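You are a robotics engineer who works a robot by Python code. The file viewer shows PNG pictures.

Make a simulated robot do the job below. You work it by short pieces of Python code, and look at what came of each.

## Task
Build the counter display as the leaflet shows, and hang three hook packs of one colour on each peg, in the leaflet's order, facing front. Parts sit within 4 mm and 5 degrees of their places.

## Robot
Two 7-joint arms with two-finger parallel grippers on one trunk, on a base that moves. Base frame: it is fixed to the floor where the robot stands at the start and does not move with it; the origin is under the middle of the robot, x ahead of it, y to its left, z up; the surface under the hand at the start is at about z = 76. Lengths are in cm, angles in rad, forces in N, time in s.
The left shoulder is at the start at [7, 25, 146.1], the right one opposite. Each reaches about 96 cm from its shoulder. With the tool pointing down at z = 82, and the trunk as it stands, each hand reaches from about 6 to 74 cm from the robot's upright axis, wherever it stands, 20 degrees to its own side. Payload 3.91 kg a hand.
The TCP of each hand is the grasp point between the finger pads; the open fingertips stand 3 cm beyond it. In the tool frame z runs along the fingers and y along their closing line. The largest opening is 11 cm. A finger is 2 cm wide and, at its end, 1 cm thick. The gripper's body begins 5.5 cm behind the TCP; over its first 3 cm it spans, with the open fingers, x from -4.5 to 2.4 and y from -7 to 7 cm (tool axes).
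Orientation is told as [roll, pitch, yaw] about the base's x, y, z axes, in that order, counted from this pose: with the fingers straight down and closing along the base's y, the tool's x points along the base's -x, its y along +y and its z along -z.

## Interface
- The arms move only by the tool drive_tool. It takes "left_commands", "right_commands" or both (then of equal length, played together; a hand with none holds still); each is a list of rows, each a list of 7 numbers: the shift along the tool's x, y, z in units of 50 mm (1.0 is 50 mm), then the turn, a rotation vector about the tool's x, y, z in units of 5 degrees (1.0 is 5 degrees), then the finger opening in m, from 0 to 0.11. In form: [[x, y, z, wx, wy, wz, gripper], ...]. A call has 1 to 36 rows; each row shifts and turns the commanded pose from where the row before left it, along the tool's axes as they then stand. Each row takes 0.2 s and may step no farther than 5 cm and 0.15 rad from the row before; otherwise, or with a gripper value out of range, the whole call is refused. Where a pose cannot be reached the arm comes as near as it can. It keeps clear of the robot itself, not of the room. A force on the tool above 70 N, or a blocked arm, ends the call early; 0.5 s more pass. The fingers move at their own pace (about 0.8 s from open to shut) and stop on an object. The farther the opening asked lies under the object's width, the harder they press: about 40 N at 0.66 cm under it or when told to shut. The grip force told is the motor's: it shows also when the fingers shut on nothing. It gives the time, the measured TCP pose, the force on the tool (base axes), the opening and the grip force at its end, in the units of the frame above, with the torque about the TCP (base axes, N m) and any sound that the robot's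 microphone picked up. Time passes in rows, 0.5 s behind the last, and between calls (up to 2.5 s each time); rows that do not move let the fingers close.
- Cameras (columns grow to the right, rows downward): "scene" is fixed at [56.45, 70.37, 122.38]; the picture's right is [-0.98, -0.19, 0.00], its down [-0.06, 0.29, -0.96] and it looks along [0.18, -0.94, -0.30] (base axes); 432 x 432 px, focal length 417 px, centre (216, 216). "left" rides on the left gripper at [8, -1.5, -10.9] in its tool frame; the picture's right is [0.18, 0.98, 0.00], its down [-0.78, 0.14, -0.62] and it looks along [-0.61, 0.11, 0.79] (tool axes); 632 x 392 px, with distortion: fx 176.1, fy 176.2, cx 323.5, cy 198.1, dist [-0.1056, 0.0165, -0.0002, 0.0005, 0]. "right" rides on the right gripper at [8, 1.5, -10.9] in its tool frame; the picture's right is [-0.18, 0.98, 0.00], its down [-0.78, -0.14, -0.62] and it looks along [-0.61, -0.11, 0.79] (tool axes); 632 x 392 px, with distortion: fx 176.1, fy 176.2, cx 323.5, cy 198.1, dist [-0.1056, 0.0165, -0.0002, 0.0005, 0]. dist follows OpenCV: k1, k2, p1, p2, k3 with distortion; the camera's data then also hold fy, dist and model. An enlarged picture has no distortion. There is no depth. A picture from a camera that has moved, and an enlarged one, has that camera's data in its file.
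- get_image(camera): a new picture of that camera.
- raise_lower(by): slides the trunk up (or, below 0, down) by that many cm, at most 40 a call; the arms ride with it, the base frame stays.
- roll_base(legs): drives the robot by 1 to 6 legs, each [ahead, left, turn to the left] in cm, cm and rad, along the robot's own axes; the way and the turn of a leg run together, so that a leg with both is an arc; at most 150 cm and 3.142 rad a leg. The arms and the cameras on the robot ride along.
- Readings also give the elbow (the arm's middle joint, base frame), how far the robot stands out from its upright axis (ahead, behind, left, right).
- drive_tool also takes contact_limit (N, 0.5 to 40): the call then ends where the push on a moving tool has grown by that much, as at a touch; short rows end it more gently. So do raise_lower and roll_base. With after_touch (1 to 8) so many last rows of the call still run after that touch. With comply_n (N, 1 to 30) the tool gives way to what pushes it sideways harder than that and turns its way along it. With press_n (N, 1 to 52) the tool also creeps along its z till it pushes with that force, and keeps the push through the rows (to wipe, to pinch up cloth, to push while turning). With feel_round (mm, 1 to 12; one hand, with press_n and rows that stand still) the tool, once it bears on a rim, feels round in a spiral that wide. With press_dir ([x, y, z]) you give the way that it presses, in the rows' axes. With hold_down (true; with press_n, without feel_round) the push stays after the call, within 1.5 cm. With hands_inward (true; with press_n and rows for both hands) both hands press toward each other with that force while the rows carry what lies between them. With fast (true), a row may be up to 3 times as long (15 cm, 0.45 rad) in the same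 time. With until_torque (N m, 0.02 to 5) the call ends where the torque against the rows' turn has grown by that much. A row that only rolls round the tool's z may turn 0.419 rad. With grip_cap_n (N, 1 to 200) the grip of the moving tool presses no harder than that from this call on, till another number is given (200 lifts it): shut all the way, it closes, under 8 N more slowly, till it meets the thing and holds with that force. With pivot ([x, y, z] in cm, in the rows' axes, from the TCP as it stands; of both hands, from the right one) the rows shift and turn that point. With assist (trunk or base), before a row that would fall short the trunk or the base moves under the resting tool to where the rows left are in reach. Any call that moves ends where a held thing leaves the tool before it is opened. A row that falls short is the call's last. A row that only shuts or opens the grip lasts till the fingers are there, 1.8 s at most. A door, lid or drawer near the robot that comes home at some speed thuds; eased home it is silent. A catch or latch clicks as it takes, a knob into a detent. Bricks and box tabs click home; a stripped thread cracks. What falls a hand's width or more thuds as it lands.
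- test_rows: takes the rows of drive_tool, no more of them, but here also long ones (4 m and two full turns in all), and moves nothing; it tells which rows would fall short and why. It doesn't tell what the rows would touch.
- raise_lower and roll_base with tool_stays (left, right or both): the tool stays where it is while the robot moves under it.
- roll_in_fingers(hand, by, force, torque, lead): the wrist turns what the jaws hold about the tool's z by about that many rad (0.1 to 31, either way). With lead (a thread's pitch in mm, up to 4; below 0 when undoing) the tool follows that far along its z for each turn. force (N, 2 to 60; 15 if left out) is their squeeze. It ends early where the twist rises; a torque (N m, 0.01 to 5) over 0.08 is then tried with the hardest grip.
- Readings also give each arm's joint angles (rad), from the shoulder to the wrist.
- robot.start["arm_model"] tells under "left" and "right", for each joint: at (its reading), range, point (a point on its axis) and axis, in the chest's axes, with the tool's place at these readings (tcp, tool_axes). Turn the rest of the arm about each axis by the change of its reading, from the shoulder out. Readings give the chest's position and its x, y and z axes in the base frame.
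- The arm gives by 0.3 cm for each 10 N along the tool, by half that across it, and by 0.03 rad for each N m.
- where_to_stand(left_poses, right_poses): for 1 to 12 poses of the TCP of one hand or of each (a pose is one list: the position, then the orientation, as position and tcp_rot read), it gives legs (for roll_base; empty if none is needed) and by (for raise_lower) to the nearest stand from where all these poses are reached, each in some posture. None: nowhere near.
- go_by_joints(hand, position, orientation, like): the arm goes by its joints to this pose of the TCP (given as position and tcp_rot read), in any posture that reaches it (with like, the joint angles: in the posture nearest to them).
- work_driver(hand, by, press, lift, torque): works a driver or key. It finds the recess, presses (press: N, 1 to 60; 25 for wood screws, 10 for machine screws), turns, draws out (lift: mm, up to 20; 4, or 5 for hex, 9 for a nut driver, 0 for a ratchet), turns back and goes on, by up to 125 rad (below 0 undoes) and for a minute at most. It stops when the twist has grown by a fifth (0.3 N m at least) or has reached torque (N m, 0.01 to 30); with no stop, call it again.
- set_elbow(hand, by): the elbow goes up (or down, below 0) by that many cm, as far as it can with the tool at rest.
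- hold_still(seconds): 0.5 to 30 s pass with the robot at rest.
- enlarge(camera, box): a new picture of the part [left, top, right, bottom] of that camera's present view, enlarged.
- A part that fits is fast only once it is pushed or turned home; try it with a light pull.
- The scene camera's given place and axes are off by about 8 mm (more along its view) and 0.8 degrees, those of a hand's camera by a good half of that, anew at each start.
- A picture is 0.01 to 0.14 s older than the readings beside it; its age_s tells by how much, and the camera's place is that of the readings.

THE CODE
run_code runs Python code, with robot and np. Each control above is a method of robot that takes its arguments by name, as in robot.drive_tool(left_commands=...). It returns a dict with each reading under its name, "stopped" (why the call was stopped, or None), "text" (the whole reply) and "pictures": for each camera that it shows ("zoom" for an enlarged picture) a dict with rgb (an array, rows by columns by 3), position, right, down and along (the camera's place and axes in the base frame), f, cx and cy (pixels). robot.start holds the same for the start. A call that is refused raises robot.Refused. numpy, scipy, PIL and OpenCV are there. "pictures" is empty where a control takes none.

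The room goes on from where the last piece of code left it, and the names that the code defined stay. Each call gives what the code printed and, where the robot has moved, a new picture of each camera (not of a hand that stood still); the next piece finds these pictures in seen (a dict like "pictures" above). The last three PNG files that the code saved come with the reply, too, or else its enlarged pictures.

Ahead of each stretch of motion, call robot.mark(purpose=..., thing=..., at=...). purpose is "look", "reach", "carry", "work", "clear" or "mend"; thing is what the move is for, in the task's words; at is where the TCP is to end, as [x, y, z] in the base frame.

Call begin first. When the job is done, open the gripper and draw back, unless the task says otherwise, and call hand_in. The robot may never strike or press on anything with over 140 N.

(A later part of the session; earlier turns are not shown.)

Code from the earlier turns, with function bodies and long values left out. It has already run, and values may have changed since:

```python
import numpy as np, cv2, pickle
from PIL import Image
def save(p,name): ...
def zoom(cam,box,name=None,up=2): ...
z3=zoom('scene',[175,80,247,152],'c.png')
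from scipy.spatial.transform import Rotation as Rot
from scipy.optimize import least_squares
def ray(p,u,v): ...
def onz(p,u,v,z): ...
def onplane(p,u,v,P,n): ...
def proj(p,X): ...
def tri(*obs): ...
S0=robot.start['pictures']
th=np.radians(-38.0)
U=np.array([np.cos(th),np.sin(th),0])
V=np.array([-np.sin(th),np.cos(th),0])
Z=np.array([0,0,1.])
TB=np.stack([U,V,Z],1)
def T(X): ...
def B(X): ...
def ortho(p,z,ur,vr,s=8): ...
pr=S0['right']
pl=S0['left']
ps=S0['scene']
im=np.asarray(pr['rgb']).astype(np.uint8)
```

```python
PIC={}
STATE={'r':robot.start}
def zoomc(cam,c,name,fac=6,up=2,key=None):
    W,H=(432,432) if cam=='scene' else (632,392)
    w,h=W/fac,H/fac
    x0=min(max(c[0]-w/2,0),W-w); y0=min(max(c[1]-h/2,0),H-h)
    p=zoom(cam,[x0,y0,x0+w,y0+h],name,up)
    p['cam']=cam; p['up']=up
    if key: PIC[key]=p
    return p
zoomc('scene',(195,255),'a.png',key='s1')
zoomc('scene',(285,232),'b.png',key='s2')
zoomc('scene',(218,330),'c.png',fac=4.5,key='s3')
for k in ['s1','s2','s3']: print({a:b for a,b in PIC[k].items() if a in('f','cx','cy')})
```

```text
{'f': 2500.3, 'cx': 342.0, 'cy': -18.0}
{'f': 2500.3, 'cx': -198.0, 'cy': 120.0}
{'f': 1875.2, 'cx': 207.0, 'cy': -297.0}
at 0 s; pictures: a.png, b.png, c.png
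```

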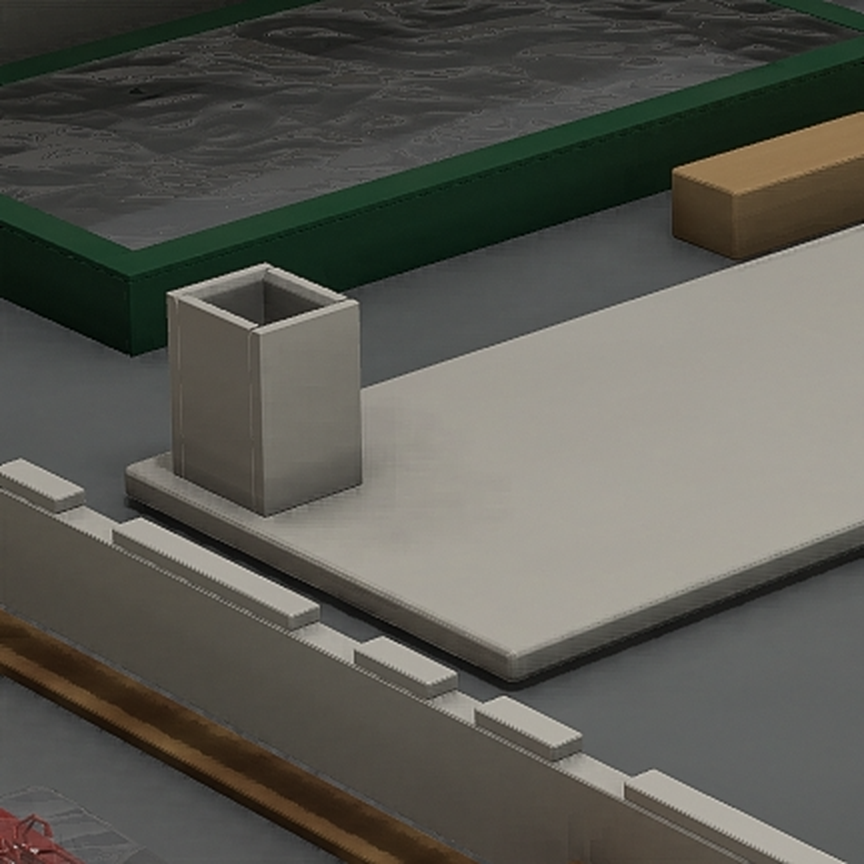

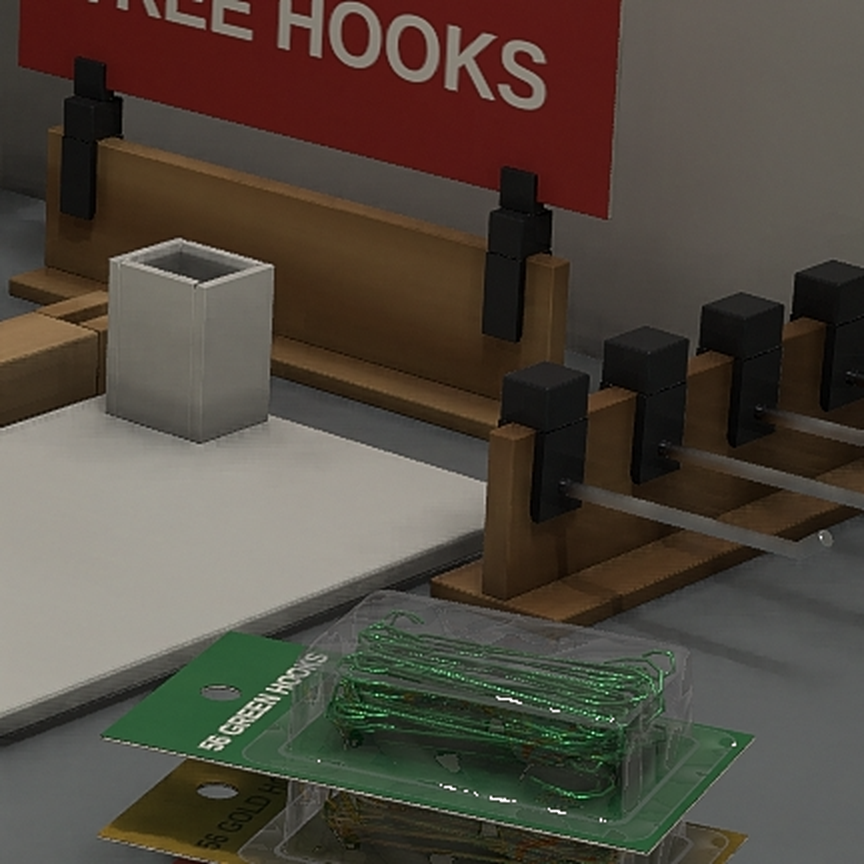

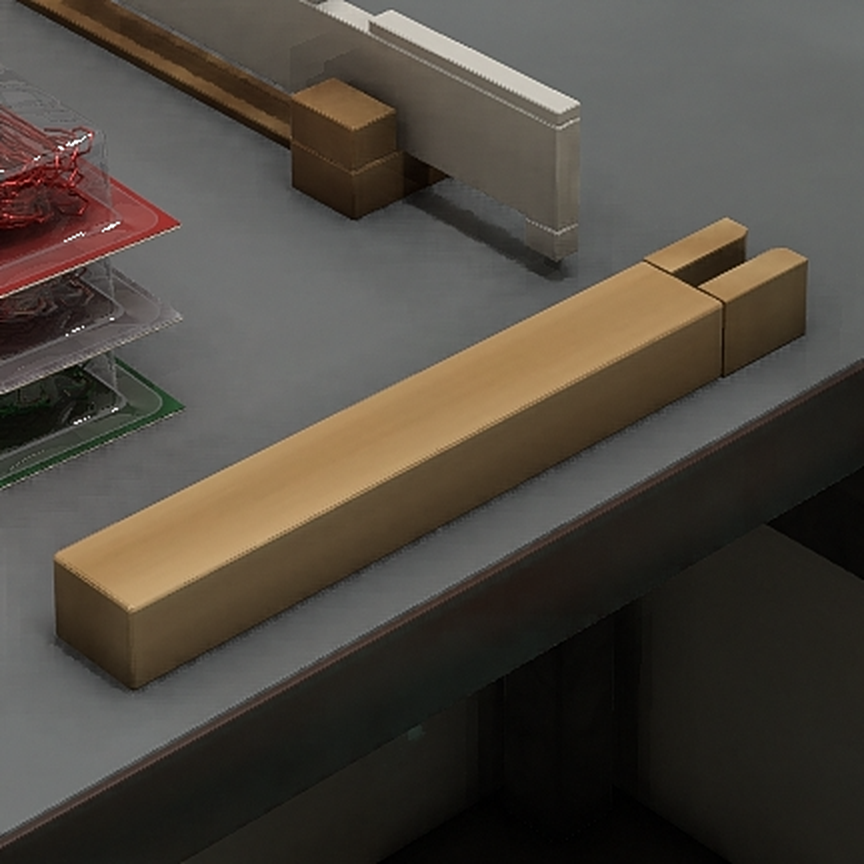

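```python
zoomc('right',(285,200),'a.png',key='r1')
zoomc('left',(60,135),'b.png',fac=4,key='l1')
zoomc('left',(295,200),'c.png',key='l2')
```

```text
at 0 s; pictures: a.png, b.png, c.png
```

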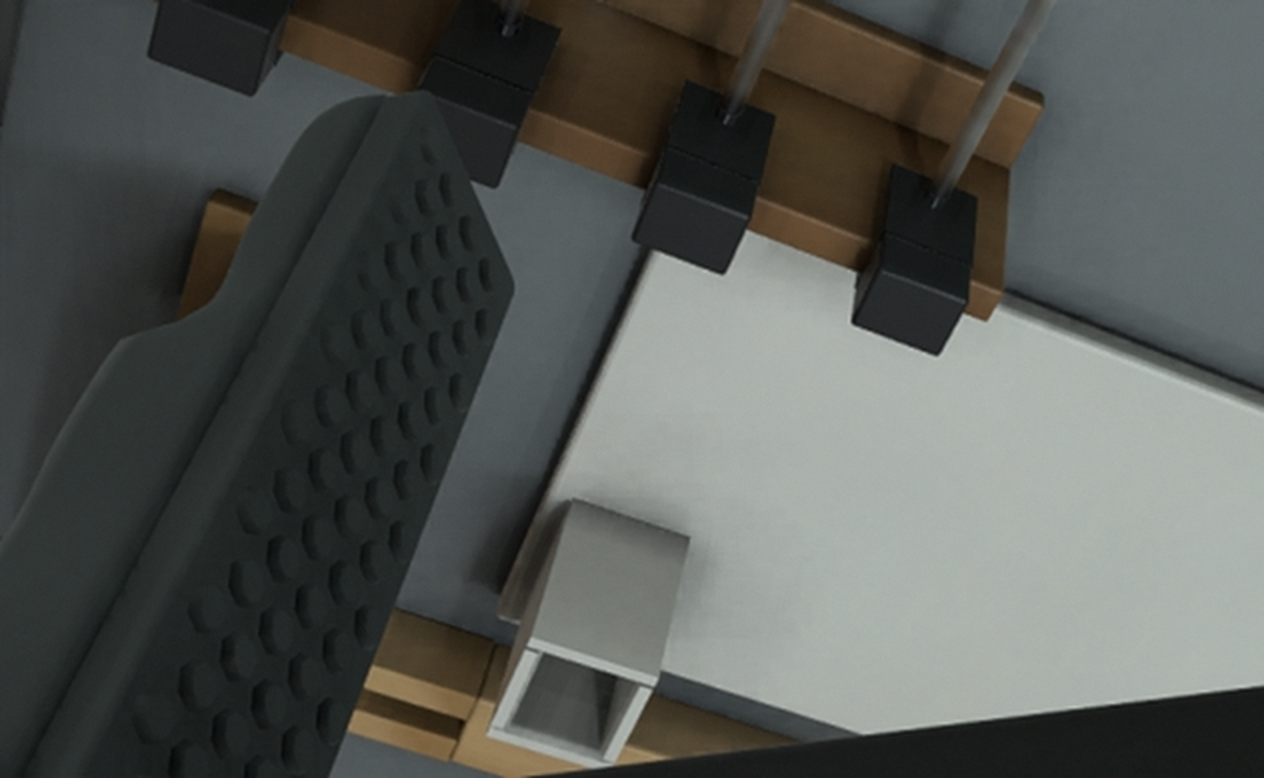

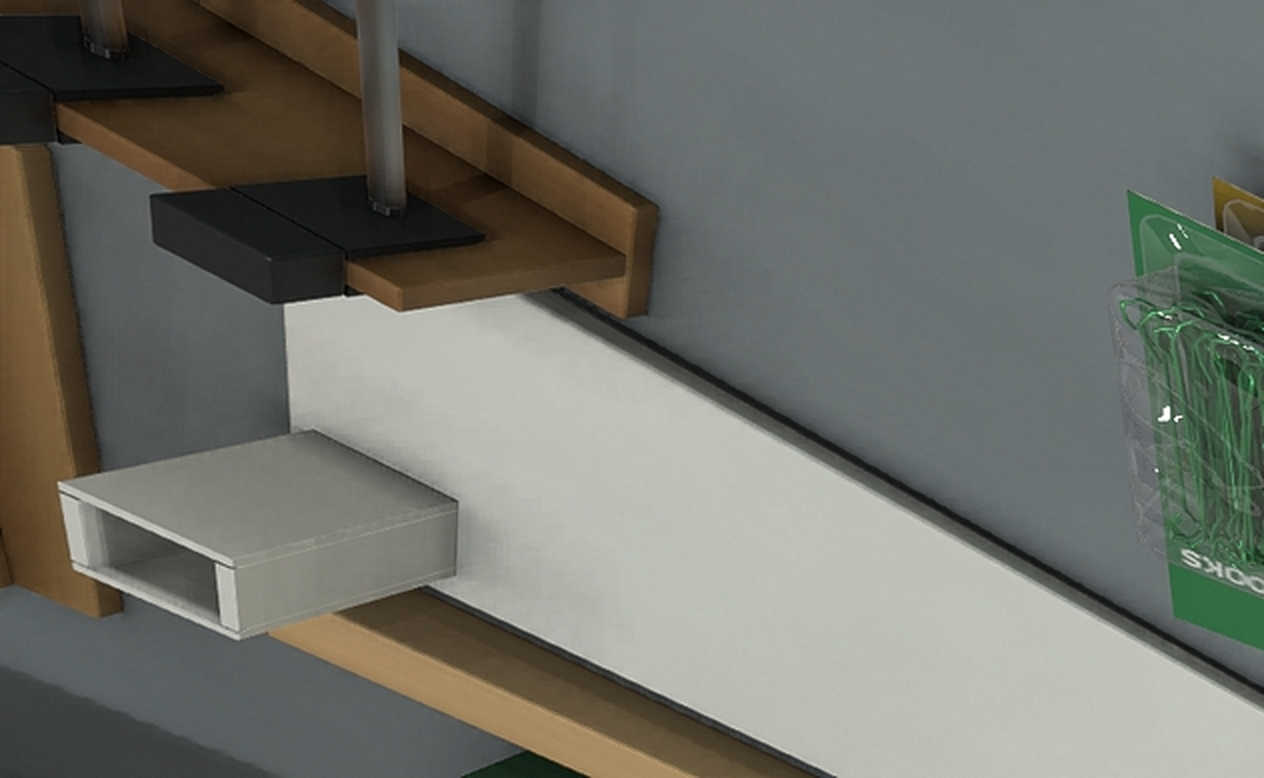

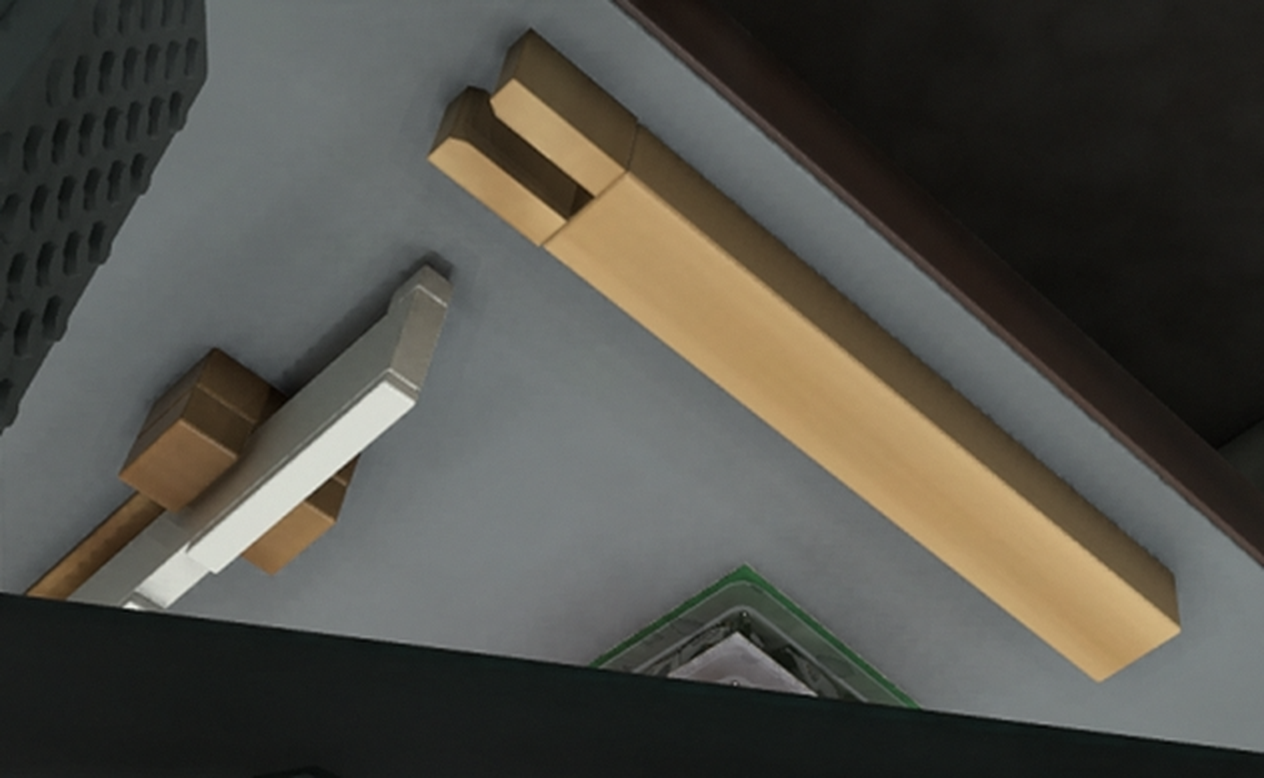

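```python
zoomc('left',(170,140),'a.png',key='l3')
zoomc('right',(410,175),'b.png',key='r2')
zoomc('scene',(285,265),'c.png',key='s4')
```

```text
at 0 s; pictures: a.png, b.png, c.png
```

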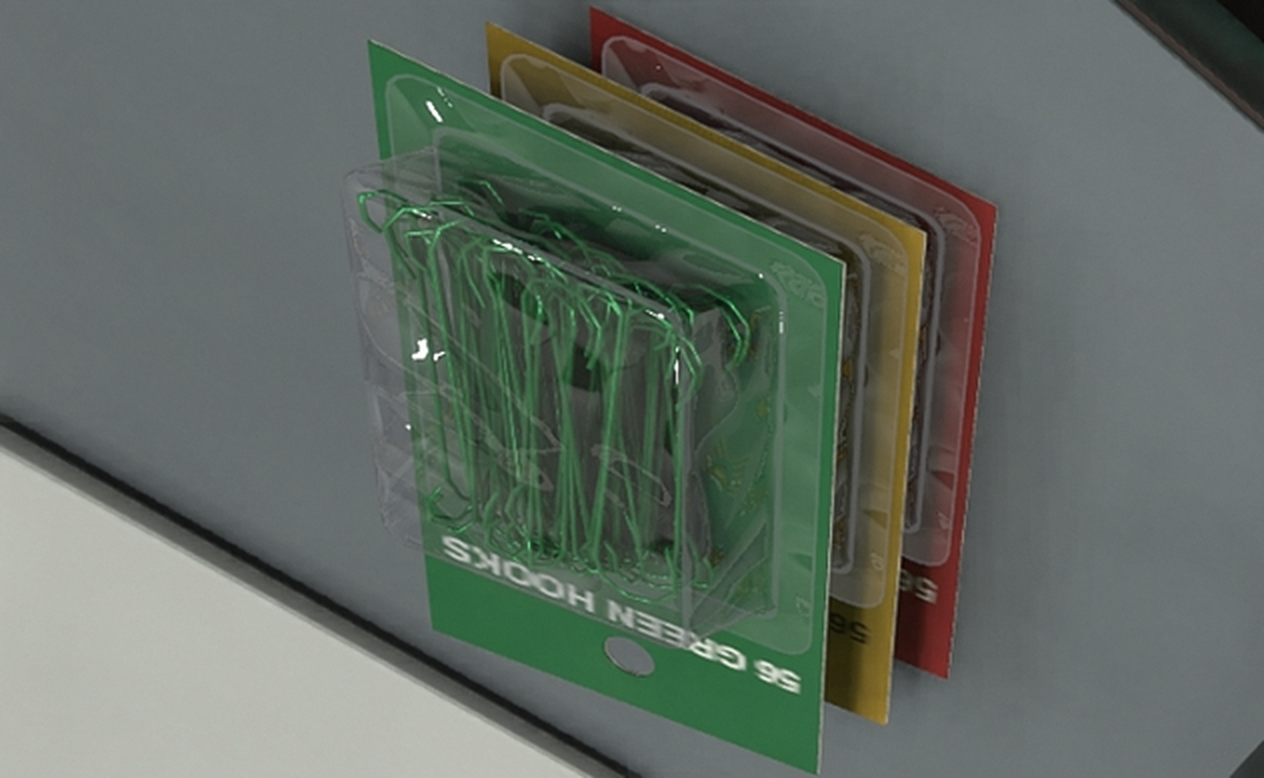

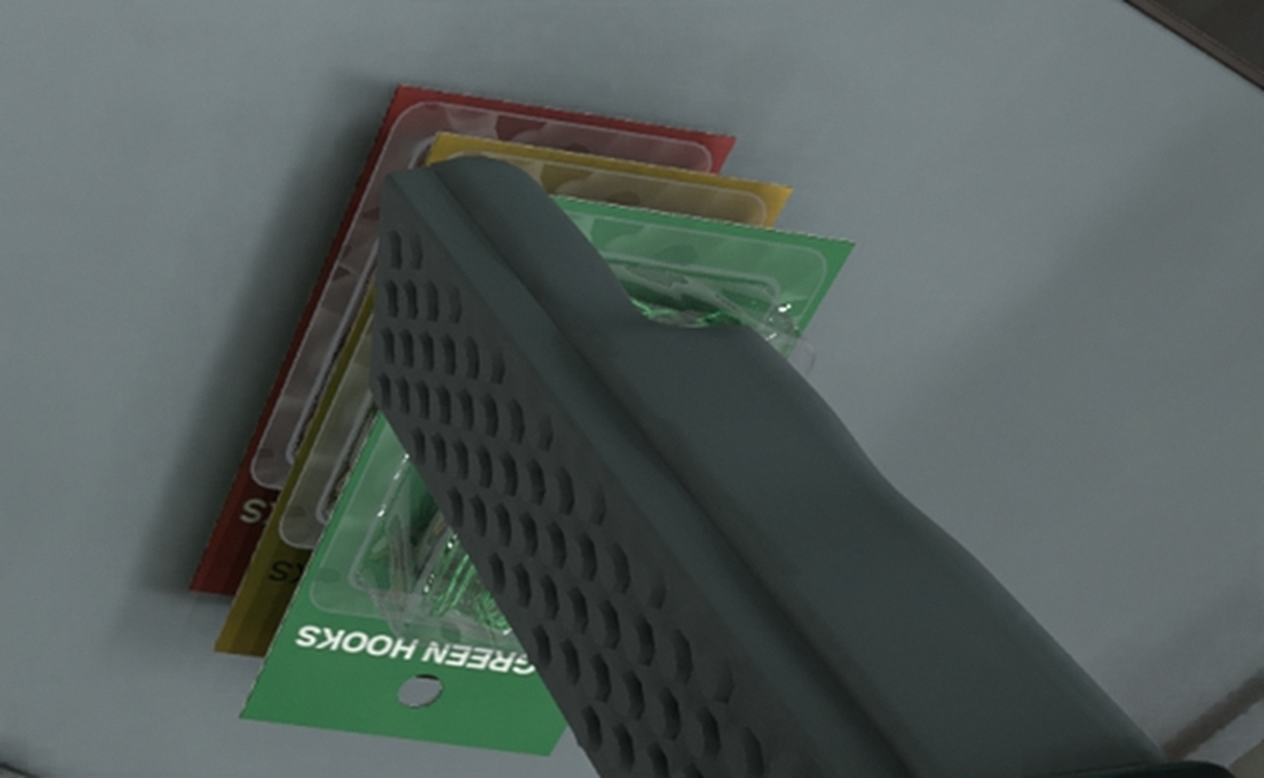

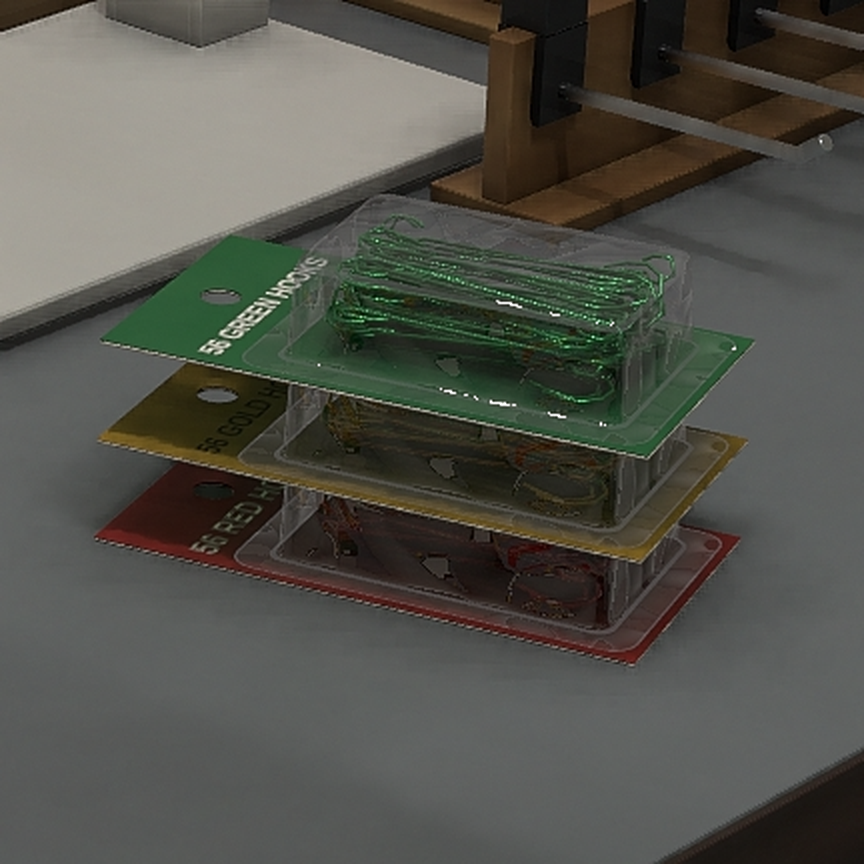

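```python
zoomc('scene',(178,165),'a.png',fac=2,key='s5')
zoomc('scene',(135,240),'b.png',key='s6')
zoomc('left',(120,330),'c.png',fac=2.6,key='l4')
```

```text
at 0 s; pictures: a.png, b.png, c.png
```

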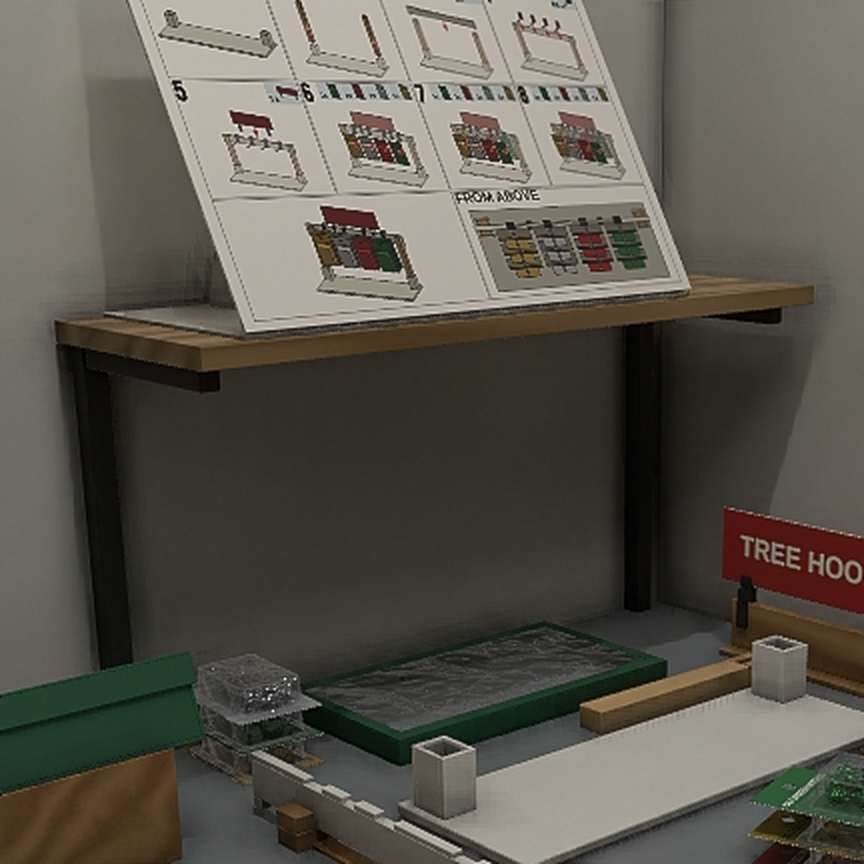

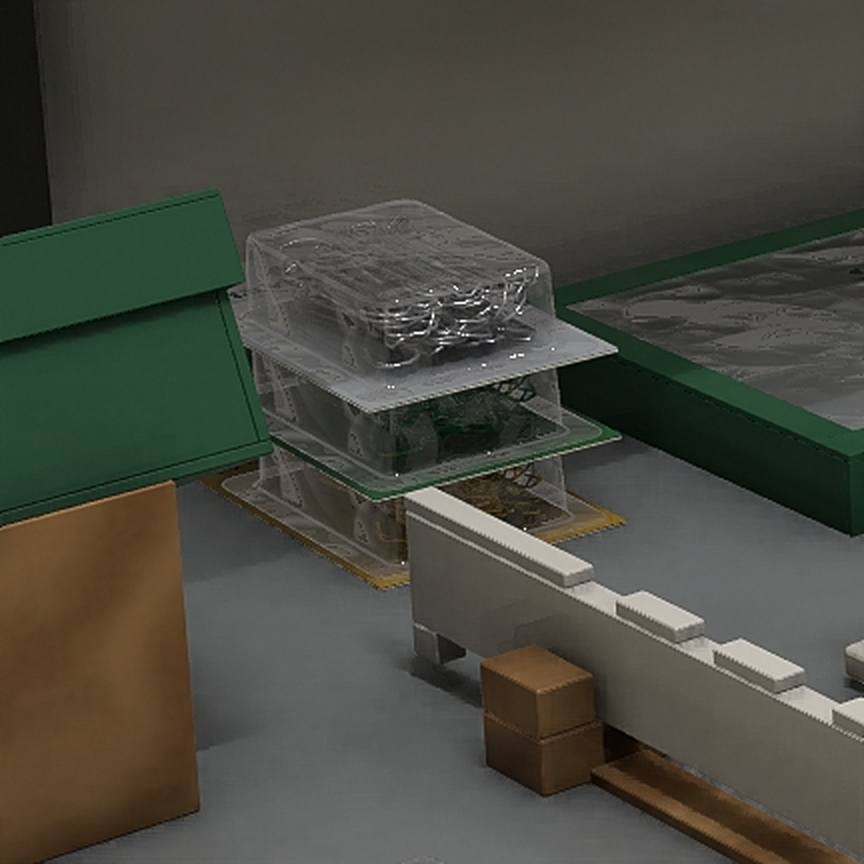

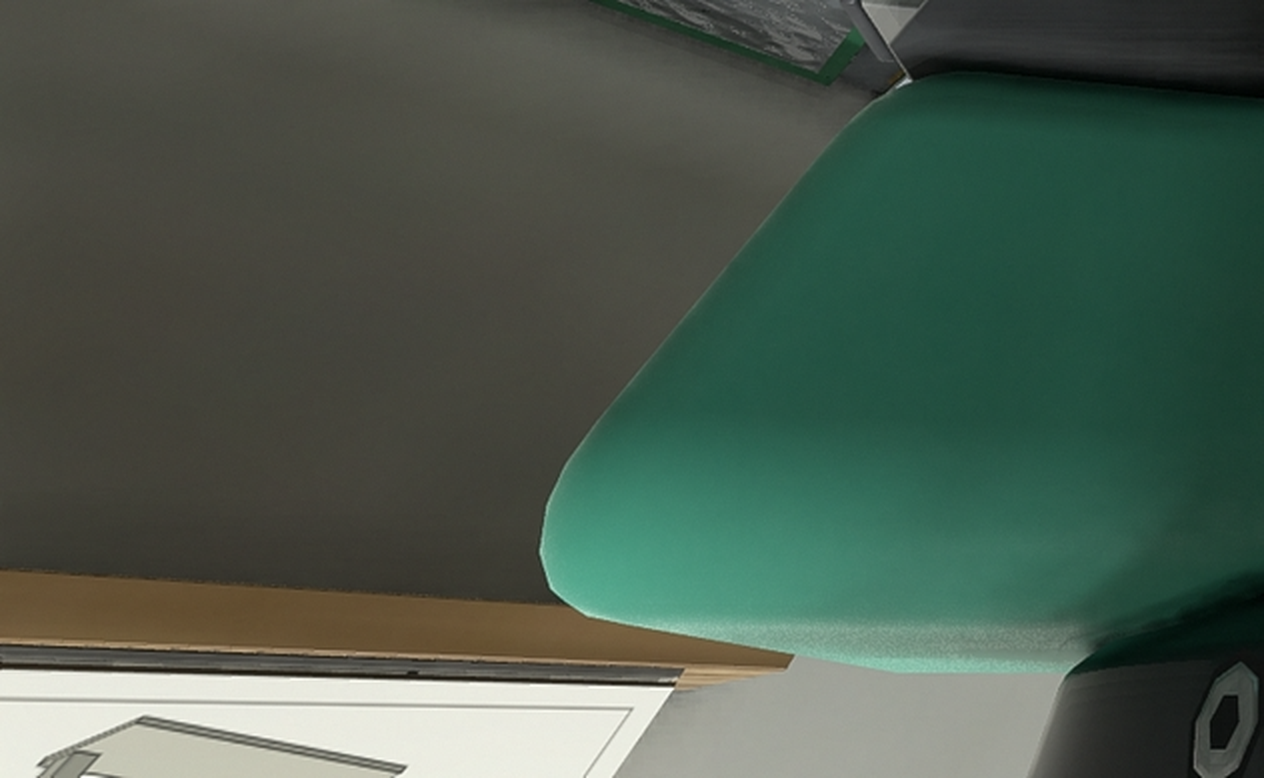

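```python
for c,k,up in [('scene','s0',2.5),('right','r0',2),('left','l0',2)]:
    PIC[k]=dict(S0[c]); PIC[k]['cam']=c; PIC[k]['up']=up
CAL={c:np.zeros(6) for c in ['scene','left','right']}
OBS={}
def add(key,**kw):
    for n,xy in kw.items(): OBS[(key,n)]=xy
def corr(p,cal=None):
    c=(cal or CAL)[p['cam']]
    M=np.stack([p['right'],p['down'],p['along']],1).astype(float)
    u_,_,vt=np.linalg.svd(M); M=u_@vt
    q=dict(p); q['position']=np.array(p['position'],float)+M@c[3:]
    M=M@Rot.from_rotvec(c[:3]).as_matrix()
    q['right'],q['down'],q['along']=M[:,0],M[:,1],M[:,2]
    return q
def P_(key): return corr(PIC[key])
def Tz(key,x,y,z): p=P_(key); return T(onz(p,x/p['up'],y/p['up'],z))
def Tp(key,x,y,Pt,n): p=P_(key); return T(onplane(p,x/p['up'],y/p['up'],B(Pt),B(n)))
def Tproj(key,X): p=P_(key); return proj(p,B(X))*p['up']
def Ttri(*obs):
    X,e=tri(*[(P_(k),x/PIC[k]['up'],y/PIC[k]['up']) for k,x,y in obs]); return T(X),e
PT={}; FLAT=[]; VERT=[]
def BA(verbose=True):
    from collections import defaultdict
    d=defaultdict(list)
    for (k,n),xy in OBS.items(): d[n].append((k,)+tuple(xy))
    names=[n for n in d if len({tuple(np.round(PIC[o[0]]['position'],0)) for o in d[n]})>1]
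    X0=np.array([Ttri(*d[n])[0] for n in names]); idx={n:i for i,n in enumerate(names)}
    keys=sorted({o[0] for n in names for o in d[n]})
    byk={k:([idx[n] for (kk,n) in OBS if kk==k and n in idx],np.array([OBS[(kk,n)] for (kk,n) in OBS if kk==k and n in idx],float),[n for (kk,n) in OBS if kk==k and n in idx]) for k in keys}
    cams=['scene','left','right']
    def res(x,det=False):
        cal={c:x[6*i:6*i+6] for i,c in enumerate(cams)}; X=x[18:].reshape(-1,3); out=[];dd=[]
        for k in keys:
            p=corr(PIC[k],cal); ii,xy,nn=byk[k]; Xb=B(X[ii])
            e=proj(p,Xb)*p['up']-xy
            dep=(Xb-p['position'])@p['along']
            sig=np.hypot(1.5,0.025*p['f']*p['up']/np.abs(dep))
            out.append((e/sig[:,None]).ravel())
            if det: dd+=[(k,n,ee,np.linalg.norm(ee)/s) for n,ee,s in zip(nn,e,sig)]
        for c in cams:
            s=1 if c=='scene' else 0.6
            out.append(cal[c]/(s*np.array([0.010,0.010,0.010,0.5,0.5,0.8])))
        for g in FLAT:
            g=[idx[n] for n in g if n in idx]
            if len(g)>1: out.append((X[g,2]-X[g,2].mean())/0.02)
        for a,b in VERT:
            if a in idx and b in idx: out.append((X[idx[a],:2]-X[idx[b],:2])/0.02)
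        return dd if det else np.concatenate(out)
    s=least_squares(res,np.r_[np.concatenate([CAL[c] for c in cams]),X0.ravel()],loss='soft_l1',f_scale=2.)
    for i,c in enumerate(cams): CAL[c]=s.x[6*i:6*i+6].copy()
    for n,X in zip(names,s.x[18:].reshape(-1,3)): PT[n]=X
    J=s.jac; C=np.linalg.inv(J.T@J); sd=np.sqrt(np.diag(C))
    if verbose:
        print('rms',np.sqrt(np.mean(s.fun**2)))
        for i,c in enumerate(cams): print(c,np.degrees(CAL[c][:3]),CAL[c][3:],'sd',np.degrees(sd[6*i:6*i+3]),sd[6*i+3:6*i+6])
        for k,n,e,z in res(s.x,True):
            if z>2.5: print('  outlier',k,n,e,round(z,1))
    return {n:sd[18+3*i:21+3*i] for n,i in idx.items()}
add('s2',rsTBL=(110,259),rsTFL=(204,287),rsTFR=(273,265),rsTBR=(180,238),rsBBL=(107,412),rsBFL=(200,442),rsBFR=(270,420),p1BL=(503,374),p1FL=(548,387),p1FR=(589,373),p1BR=(546,362))
add('r1',rsTFR=(528,643),rsTFL=(656,683),rsTBL=(612,766),rsTBR=(488,733),rsBFR=(572,499),rsBFL=(690,537),p1FR=(876,270),p1FL=(966,302),p1BL=(940,354),p1BR=(853,321))
add('l1',rsTFR=(58,483),rsTFL=(236,563),rsTBL=(241,638),rsTBR=(72,568),rsBFR=(312,429),rsBFL=(459,502),rsBBL=(456,574),p1FR=(151,195),p1FL=(270,259),p1BL=(272,303),p1BR=(153,242))
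add('s3',o1TBL=(55,556),o1TFL=(132,609),o1BFL=(135,689),o1sTF=(723,301),o1sTB=(645,260),o1sBF=(724,376),o1eTF=(807,257),o1eBF=(805,333),o1eTB=(727,217),rlNL=(558,113),rlNR=(580,103),B3FR=(185,407))
add('l2',o1TFL=(1180,631),o1TBL=(1100,682),o1BFL=(1174,572),o1sTF=(627,171),o1sTB=(542,245),o1sBF=(638,124),o1eTF=(514,79),o1eBF=(531,29),o1eTB=(428,158),rlNR=(388,380),rlNL=(415,402),B3FR=(747,563))
add('s4',A1FL=(646,457),A1FR=(755,337),A1BL=(100,343),A1BR=(229,235),A1H=(220,296),A2FL=(640,561),A2FR=(748,440),A2BL=(97,440),A3FL=(634,664),A3FR=(741,536),A3BL=(94,538))
add('l3',A1FR=(369,39),A1FL=(845,263),A1BL=(818,772),A1BR=(434,631),A1H=(629,656),A2FR=(486,21),A2FL=(926,232),A2BL=(888,723),A3FR=(590,5),A3FL=(998,206),A3BL=(947,679))
add('r2',A1FL=(855,242),A1BL=(550,755),A1BR=(240,717),A1H=(420,690),A2FL=(793,187),A2FR=(437,132),A3FR=(398,84),A3FL=(736,137))
add('s5',shFL=(203,348),lfBL=(246,331),shFR=(814,286)); add('l4',shFL=(787,669),lfBL=(672,689))
add('r0',shFR=(315,713),tbFR=(535,56)); add('s0',tbFR=(978,630))
FLAT+=[['rsTBL','rsTFL','rsTFR','rsTBR'],['rsBBL','rsBFL','rsBFR'],['p1BL','p1FL','p1FR','p1BR'],['o1TBL','o1TFL','o1sTF','o1sTB','o1eTF','o1eTB'],['o1BFL','o1sBF','o1eBF','tbFR'],['A3FL','A3FR','A3BL','B3FR'],['shFL','shFR']]
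VERT+=[('rsTFL','rsBFL'),('rsTFR','rsBFR'),('rsTBL','rsBBL')]
sd=BA()
for n in sd: print(n,PT[n],sd[n])
```

```text
rms 0.4976963070273538
scene [ 0.11 -0.09  0.18] [-0.24 -0.4   0.69] sd [0.15 0.2  0.15] [0.38 0.32 0.66]
left [ 0.01  0.54 -0.28] [0.17 0.03 0.18] sd [0.15 0.18 0.17] [0.24 0.21 0.3 ]
right [-0.21 -0.31 -0.03] [-0.09 -0.14 -0.07] sd [0.22 0.21 0.17] [0.28 0.23 0.32]
rsTBL [91.08 -6.2  81.81] [0.45 0.32 0.39]
rsTFL [87.81 -6.28 81.81] [0.43 0.32 0.39]
rsTFR [87.88 -9.16 81.82] [0.44 0.33 0.39]
rsTBR [91.18 -9.06 81.83] [0.46 0.33 0.39]
rsBBL [91.09 -6.2  77.39] [0.46 0.32 0.41]
rsBFL [87.8  -6.29 77.38] [0.43 0.32 0.41]
rsBFR [87.87 -9.16 77.38] [0.44 0.33 0.41]
p1BL [76.41 -4.86 82.49] [0.36 0.29 0.37]
p1FL [75.1  -4.91 82.48] [0.35 0.29 0.37]
p1FR [75.18 -6.62 82.47] [0.35 0.29 0.37]
p1BR [76.46 -6.57 82.49] [0.36 0.3  0.37]
o1TBL [55.98 52.47 78.28] [0.3  0.37 0.36]
o1TFL [53.53 52.38 78.28] [0.29 0.37 0.36]
o1BFL [53.52 52.35 76.39] [0.3  0.37 0.37]
o1sTF [53.9  35.4  78.29] [0.27 0.29 0.36]
o1sTB [56.4  35.45 78.29] [0.28 0.29 0.36]
o1sBF [53.91 35.4  76.39] [0.28 0.29 0.37]
o1eTF [53.97 32.6  78.29] [0.27 0.28 0.36]
o1eBF [53.95 32.61 76.38] [0.28 0.28 0.37]
o1eTB [56.51 32.65 78.29] [0.28 0.28 0.36]
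rlNL [59.41 35.39 80.84] [0.28 0.29 0.35]
rlNR [59.37 34.69 80.86] [0.28 0.29 0.35]
B3FR [60.9  45.39 76.39] [0.3  0.34 0.38]
A1FL [58.08 13.09 80.97] [0.28 0.24 0.35]
A1FR [60.26  6.54 81.07] [0.29 0.26 0.36]
A1BL [69.52 16.97 80.97] [0.31 0.26 0.36]
A1BR [71.78 10.41 81.03] [0.33 0.26 0.37]
A1H [69.44 13.26 81.03] [0.31 0.26 0.36]
A2FL [58.07 13.09 78.67] [0.28 0.25 0.36]
A2FR [60.32  6.48 78.67] [0.29 0.25 0.36]
A2BL [69.51 16.99 78.68] [0.32 0.27 0.38]
A3FL [58.07 13.08 76.38] [0.28 0.25 0.38]
A3FR [60.32  6.49 76.39] [0.29 0.25 0.38]
A3BL [69.56 16.96 76.38] [0.33 0.27 0.38]
shFL [ 96.99  38.67 109.12] [0.49 0.38 0.33]
lfBL [ 97.86  35.05 109.79] [0.5  0.37 0.33]
shFR [ 98.5  -20.58 109.12] [0.58 0.41 0.33]
tbFR [ 53.76 -23.39  76.39] [0.32 0.36 0.37]
at 0 s; pictures: none, as the robot has not moved
```

```python
import time
th=np.radians(-36.7)
U=np.array([np.cos(th),np.sin(th),0]);V=np.array([-np.sin(th),np.cos(th),0]);TB=np.stack([U,V,Z],1)
sd=BA(False)
R0=np.diag([-1.,1,-1])
def rpy2R(r): return Rot.from_euler('xyz',r).as_matrix()@R0
def R2rpy(R): return Rot.from_matrix(R@R0.T).as_euler('xyz')
AM=robot.start['arm_model']
def fk_chest(h,q):
    m=AM[h]; R=np.eye(3); t=np.zeros(3); pts=[];axs=[];Rs=[]
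    for i in range(7):
        a=np.array(m['axis'][i]);a=a/np.linalg.norm(a); p=np.array(m['point'][i])
        pts.append(R@p+t); axs.append(R@a)
        d=q[i]-m['at'][i]; K=np.array([[0,-a[2],a[1]],[a[2],0,-a[0]],[-a[1],a[0],0]])
        Ri=np.eye(3)+np.sin(d)*K+(1-np.cos(d))*K@K
        t=t+R@(p-Ri@p); R=R@Ri; Rs.append((R,t))
    return R@np.array(m['tcp'])+t, R@np.array(m['tool_axes']).T, np.array(pts),np.array(axs)
r=robot.start
for h in ['left','right']:
    p,R,pts,axs=fk_chest(h,r[h+'_joint angles']); C=np.array(r['chest axes']).T; c=np.array(r['chest position'])
    print(h,C@p+c,r[h+'_position'],R2rpy(C@R))
    print(fk_chest(h,np.zeros(7))[2],fk_chest(h,np.zeros(7))[3],fk_chest(h,np.zeros(7))[:2])
# gripper body by stereo from the two hand cameras (identical hands)
def intool(key,r,h):
    p=P_(key); R=rpy2R(r[h+'_tcp_rot']); q=dict(p); q['position']=R.T@(p['position']-np.array(r[h+'_position']))
    for a in ['right','down','along']: q[a]=R.T@p[a]
    return q
tl,tr=intool('l0',r,'left'),intool('r0',r,'right')
for n,(a,b) in dict(greenNeg=((231,685),(338,680)),greenPos=((990,697),(1060,657)),greenTopNeg=((352,513),(400,558)),greenTopPos=((915,563),(945,508)),blackNeg=((345,505),(396,550)),screw1=((422,458),(447,505)),screw4=((866,508),(879,456))).items():
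    print(n,tri((tl,a[0]/2,a[1]/2),(tr,b[0]/2,b[1]/2)))
zoomc('scene',(360,160),None,fac=2.2,key='s7')
im=cv2.resize(np.asarray(PIC['s7']['rgb']).astype(np.uint8),None,fx=2,fy=2,interpolation=cv2.INTER_CUBIC)
p,R,pts,axs=fk_chest('left',r['left_joint angles']); pts=pts@C.T+c
Rt=rpy2R(r['left_tcp_rot']); tc=np.array(r['left_position'])
for X in list(pts)+[tc,tc+Rt@[8,-1.5,-10.9],tc+Rt@[0,5.5,3],tc+Rt@[0,0,-5.5],tc+Rt@[0,0,-8.5]]:
    q=proj(P_('s7'),X)[0]*2; dep=(X-P_('s7')['position'])@P_('s7')['along']
    cv2.circle(im,tuple(int(a) for a in q),3,(255,0,0),-1)
for X in [pts[5],pts[4],(pts[4]+pts[5])/2]:
    q=proj(P_('s7'),X)[0]*2; dep=(X-P_('s7')['position'])@P_('s7')['along']
    cv2.circle(im,tuple(int(a) for a in q),int(5*PIC['s7']['f']*2/dep),(255,255,0),1)
Image.fromarray(im).save('a.png')
for n in ['rsTBL','rsTFL','rsTFR','rsTBR','shFL','shFR','tbFR','o1TBL','o1TFL','o1eTF','o1eTB','p1FL','p1BR','rlNL']: print(n,PT[n])
zt=PT['tbFR'][2]
for n,(k,x,y,z) in dict(D3FL=('s6',382,588,zt),D3FR=('s6',627,521,zt),D1FL=('s6',368,413,zt+4.63),D1FR=('s6',620,350,zt+4.63),railfarL=('s6',406,494,80.85),railfarR=('s6',430,488,80.85),wedge=('s6',199,810,zt),lsTBL=('s1',167,293,81.82),lsTFL=('s1',259,333,81.82),lsTFR=('s1',359,301,81.82),lsTBR=('s1',268,264,81.82),baseFL=('s1',512,655,77.38),baseBL=('s1',124,467,77.38),o2TBL=('s1',672,172,78.29),o2TFL=('s1',735,195,78.29),tray=('s1',132,356,zt),hdrfoot=('s2',10,297,zt)).items(): print(n,Tz(k,x,y,z))
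```

```text
left [ 49.89  -1.41 101.08] [49.99, -1.55, 101.01] [-0. -0. -0.]
[[  6.59  17.58   0.03]
 [  6.59  25.14   0.03]
 [  6.62  25.13 -11.98]
 [  8.7   25.1  -39.96]
 [  6.73  25.09 -51.82]
 [  6.8   25.07 -76.98]
 [  6.81  25.06 -82.48]] [[ 0. -1.  0.]
 [ 1.  0.  0.]
 [-0.  0.  1.]
 [-0. -1.  0.]
 [-0.  0.  1.]
 [-0. -1.  0.]
 [-0.  0.  1.]] (array([  6.85,  25.05, -95.98]), array([[-1.,  0.,  0.],
       [ 0.,  1., -0.],
       [-0., -0., -1.]]))
right [ 43.09 -45.1  101.19] [43.34, -45.2, 100.96] [-0. -0. -0.]
[[  6.59 -17.3    0.07]
 [  6.59 -24.86   0.08]
 [  6.62 -24.87 -11.92]
 [  8.7  -24.9  -39.92]
 [  6.73 -24.91 -51.76]
 [  6.8  -24.93 -76.93]
 [  6.81 -24.94 -82.43]] [[ 0. -1.  0.]
 [-1. -0. -0.]
 [ 0. -0. -1.]
 [-0. -1.  0.]
 [ 0. -0. -1.]
 [ 0. -1.  0.]
 [ 0. -0. -1.]] (array([  6.85, -24.95, -95.93]), array([[-1., -0.,  0.],
       [-0.,  1., -0.],
       [-0., -0., -1.]]))
greenNeg (array([  2.  ,  -5.32, -10.02]), [0.02, 0.02])
greenPos (array([ 1.36,  6.37, -9.9 ]), [0.1, 0.1])
greenTopNeg (array([ 2.07, -5.25, -7.66]), [0.04, 0.04])
greenTopPos (array([ 1.54,  6.11, -7.35]), [0.09, 0.09])
blackNeg (array([ 2.08, -5.45, -7.5 ]), [0.0, 0.0])
screw1 (array([ 2.12, -4.63, -6.33]), [0.04, 0.04])
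screw4 (array([ 1.63,  5.43, -5.93]), [0.06, 0.06])
rsTBL [90.92 -8.26 81.81]
rsTFL [87.64 -8.27 81.81]
rsTFR [ 87.65 -11.15  81.82]
rsTBR [ 90.95 -11.13  81.83]
shFL [ 97.84  36.46 109.12]
shFR [ 98.01 -22.81 109.12]
tbFR [ 53.22 -24.61  76.39]
o1TBL [57.15 51.18 78.28]
o1TFL [54.7  51.15 78.28]
o1eTF [54.7  31.36 78.29]
o1eTB [57.24 31.36 78.29]
p1FL [74.97 -6.61 82.48]
p1BR [76.29 -8.31 82.49]
rlNL [60.19 34.03 80.84]
D3FL [104.63  31.81  76.39]
D3FR [104.3   24.9   76.39]
D1FL [104.46  31.96  81.02]
D1FR [104.13  24.94  81.02]
railfarL [99.52 33.95 80.85]
railfarR [99.47 33.34 80.85]
wedge [96.17 41.58 76.39]
lsTBL [90.95 26.49 81.82]
lsTFL [87.53 26.49 81.82]
lsTFR [87.56 23.59 81.82]
lsTBR [90.87 23.64 81.82]
baseFL [78.13 27.17 77.38]
baseBL [92.02 27.11 77.38]
o2TBL [96.6   5.78 78.29]
o2TFL [94.14  5.79 78.29]
tray [99.59 21.34 76.39]
hdrfoot [102.07 -16.28  76.39]
at 0 s; pictures: a.png
```

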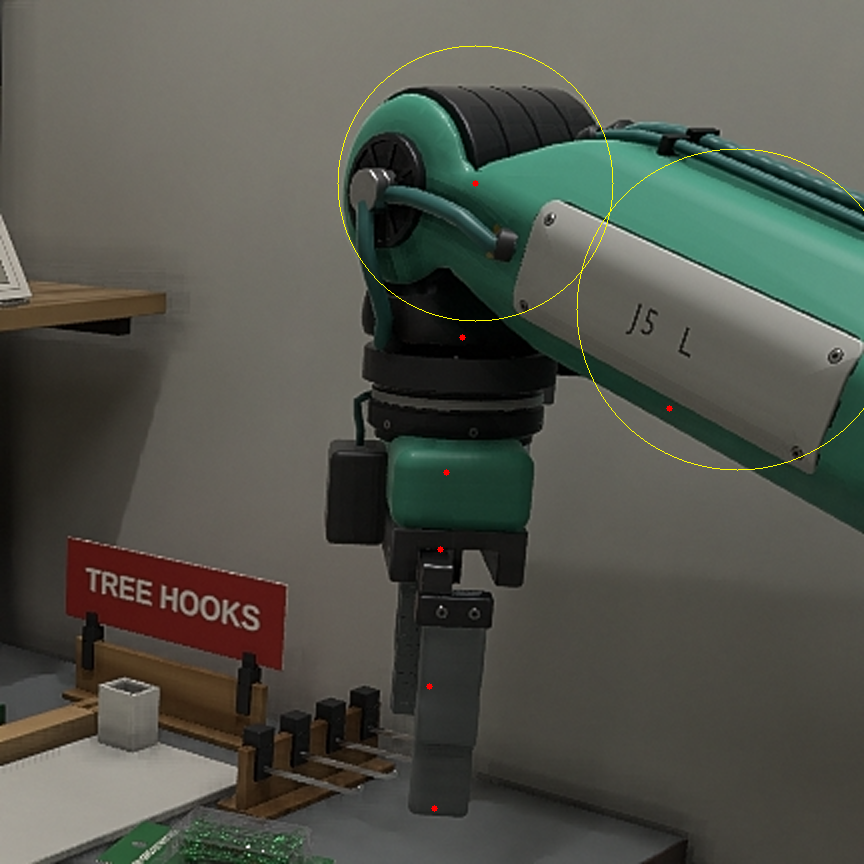

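```python
zoomc('scene',(212,120),None,key='s8')
src=np.float32([[146,356],[668,332],[752,553],[236,601]])
off=np.array([175-176,80-84])*12.
im=np.asarray(z3['rgb']).astype(np.uint8); im=cv2.resize(im,None,fx=2,fy=2,interpolation=cv2.INTER_CUBIC)
Hm=cv2.getPerspectiveTransform(src,np.float32([[60,60],[60+39*30,60],[60+39*30,60+14*30],[60,60+14*30]]))
Image.fromarray(cv2.warpPerspective(im,Hm,(1290,540),flags=cv2.INTER_CUBIC)).save('a.png')
zoomc('scene',(132,292),'b.png',key='s9')
zoomc('scene',(275,207),'c.png',key='s10')
r=robot.test_rows(left_commands=[[0,1,0,0,0,0,0.11],[0,0,-1,0,0,0,0.11]]); print(r)
r=robot.where_to_stand(left_poses=[list(B([107.5,28.4,84.3]))+[0,-0.5,th]]); print(r)
```

```text
{'stopped': None, 'text': 'every row is in reach', 'every row is in reach': '', 'pictures': {}}
{'stopped': None, 'text': 'legs: [[52.5, -15.0, 0.0]]\nby: -30.0', 'legs': [[52.5, -15.0, 0.0]], 'by': -30.0, 'pictures': {}}
at 0 s; pictures: scene, a.png, b.png, c.png
```

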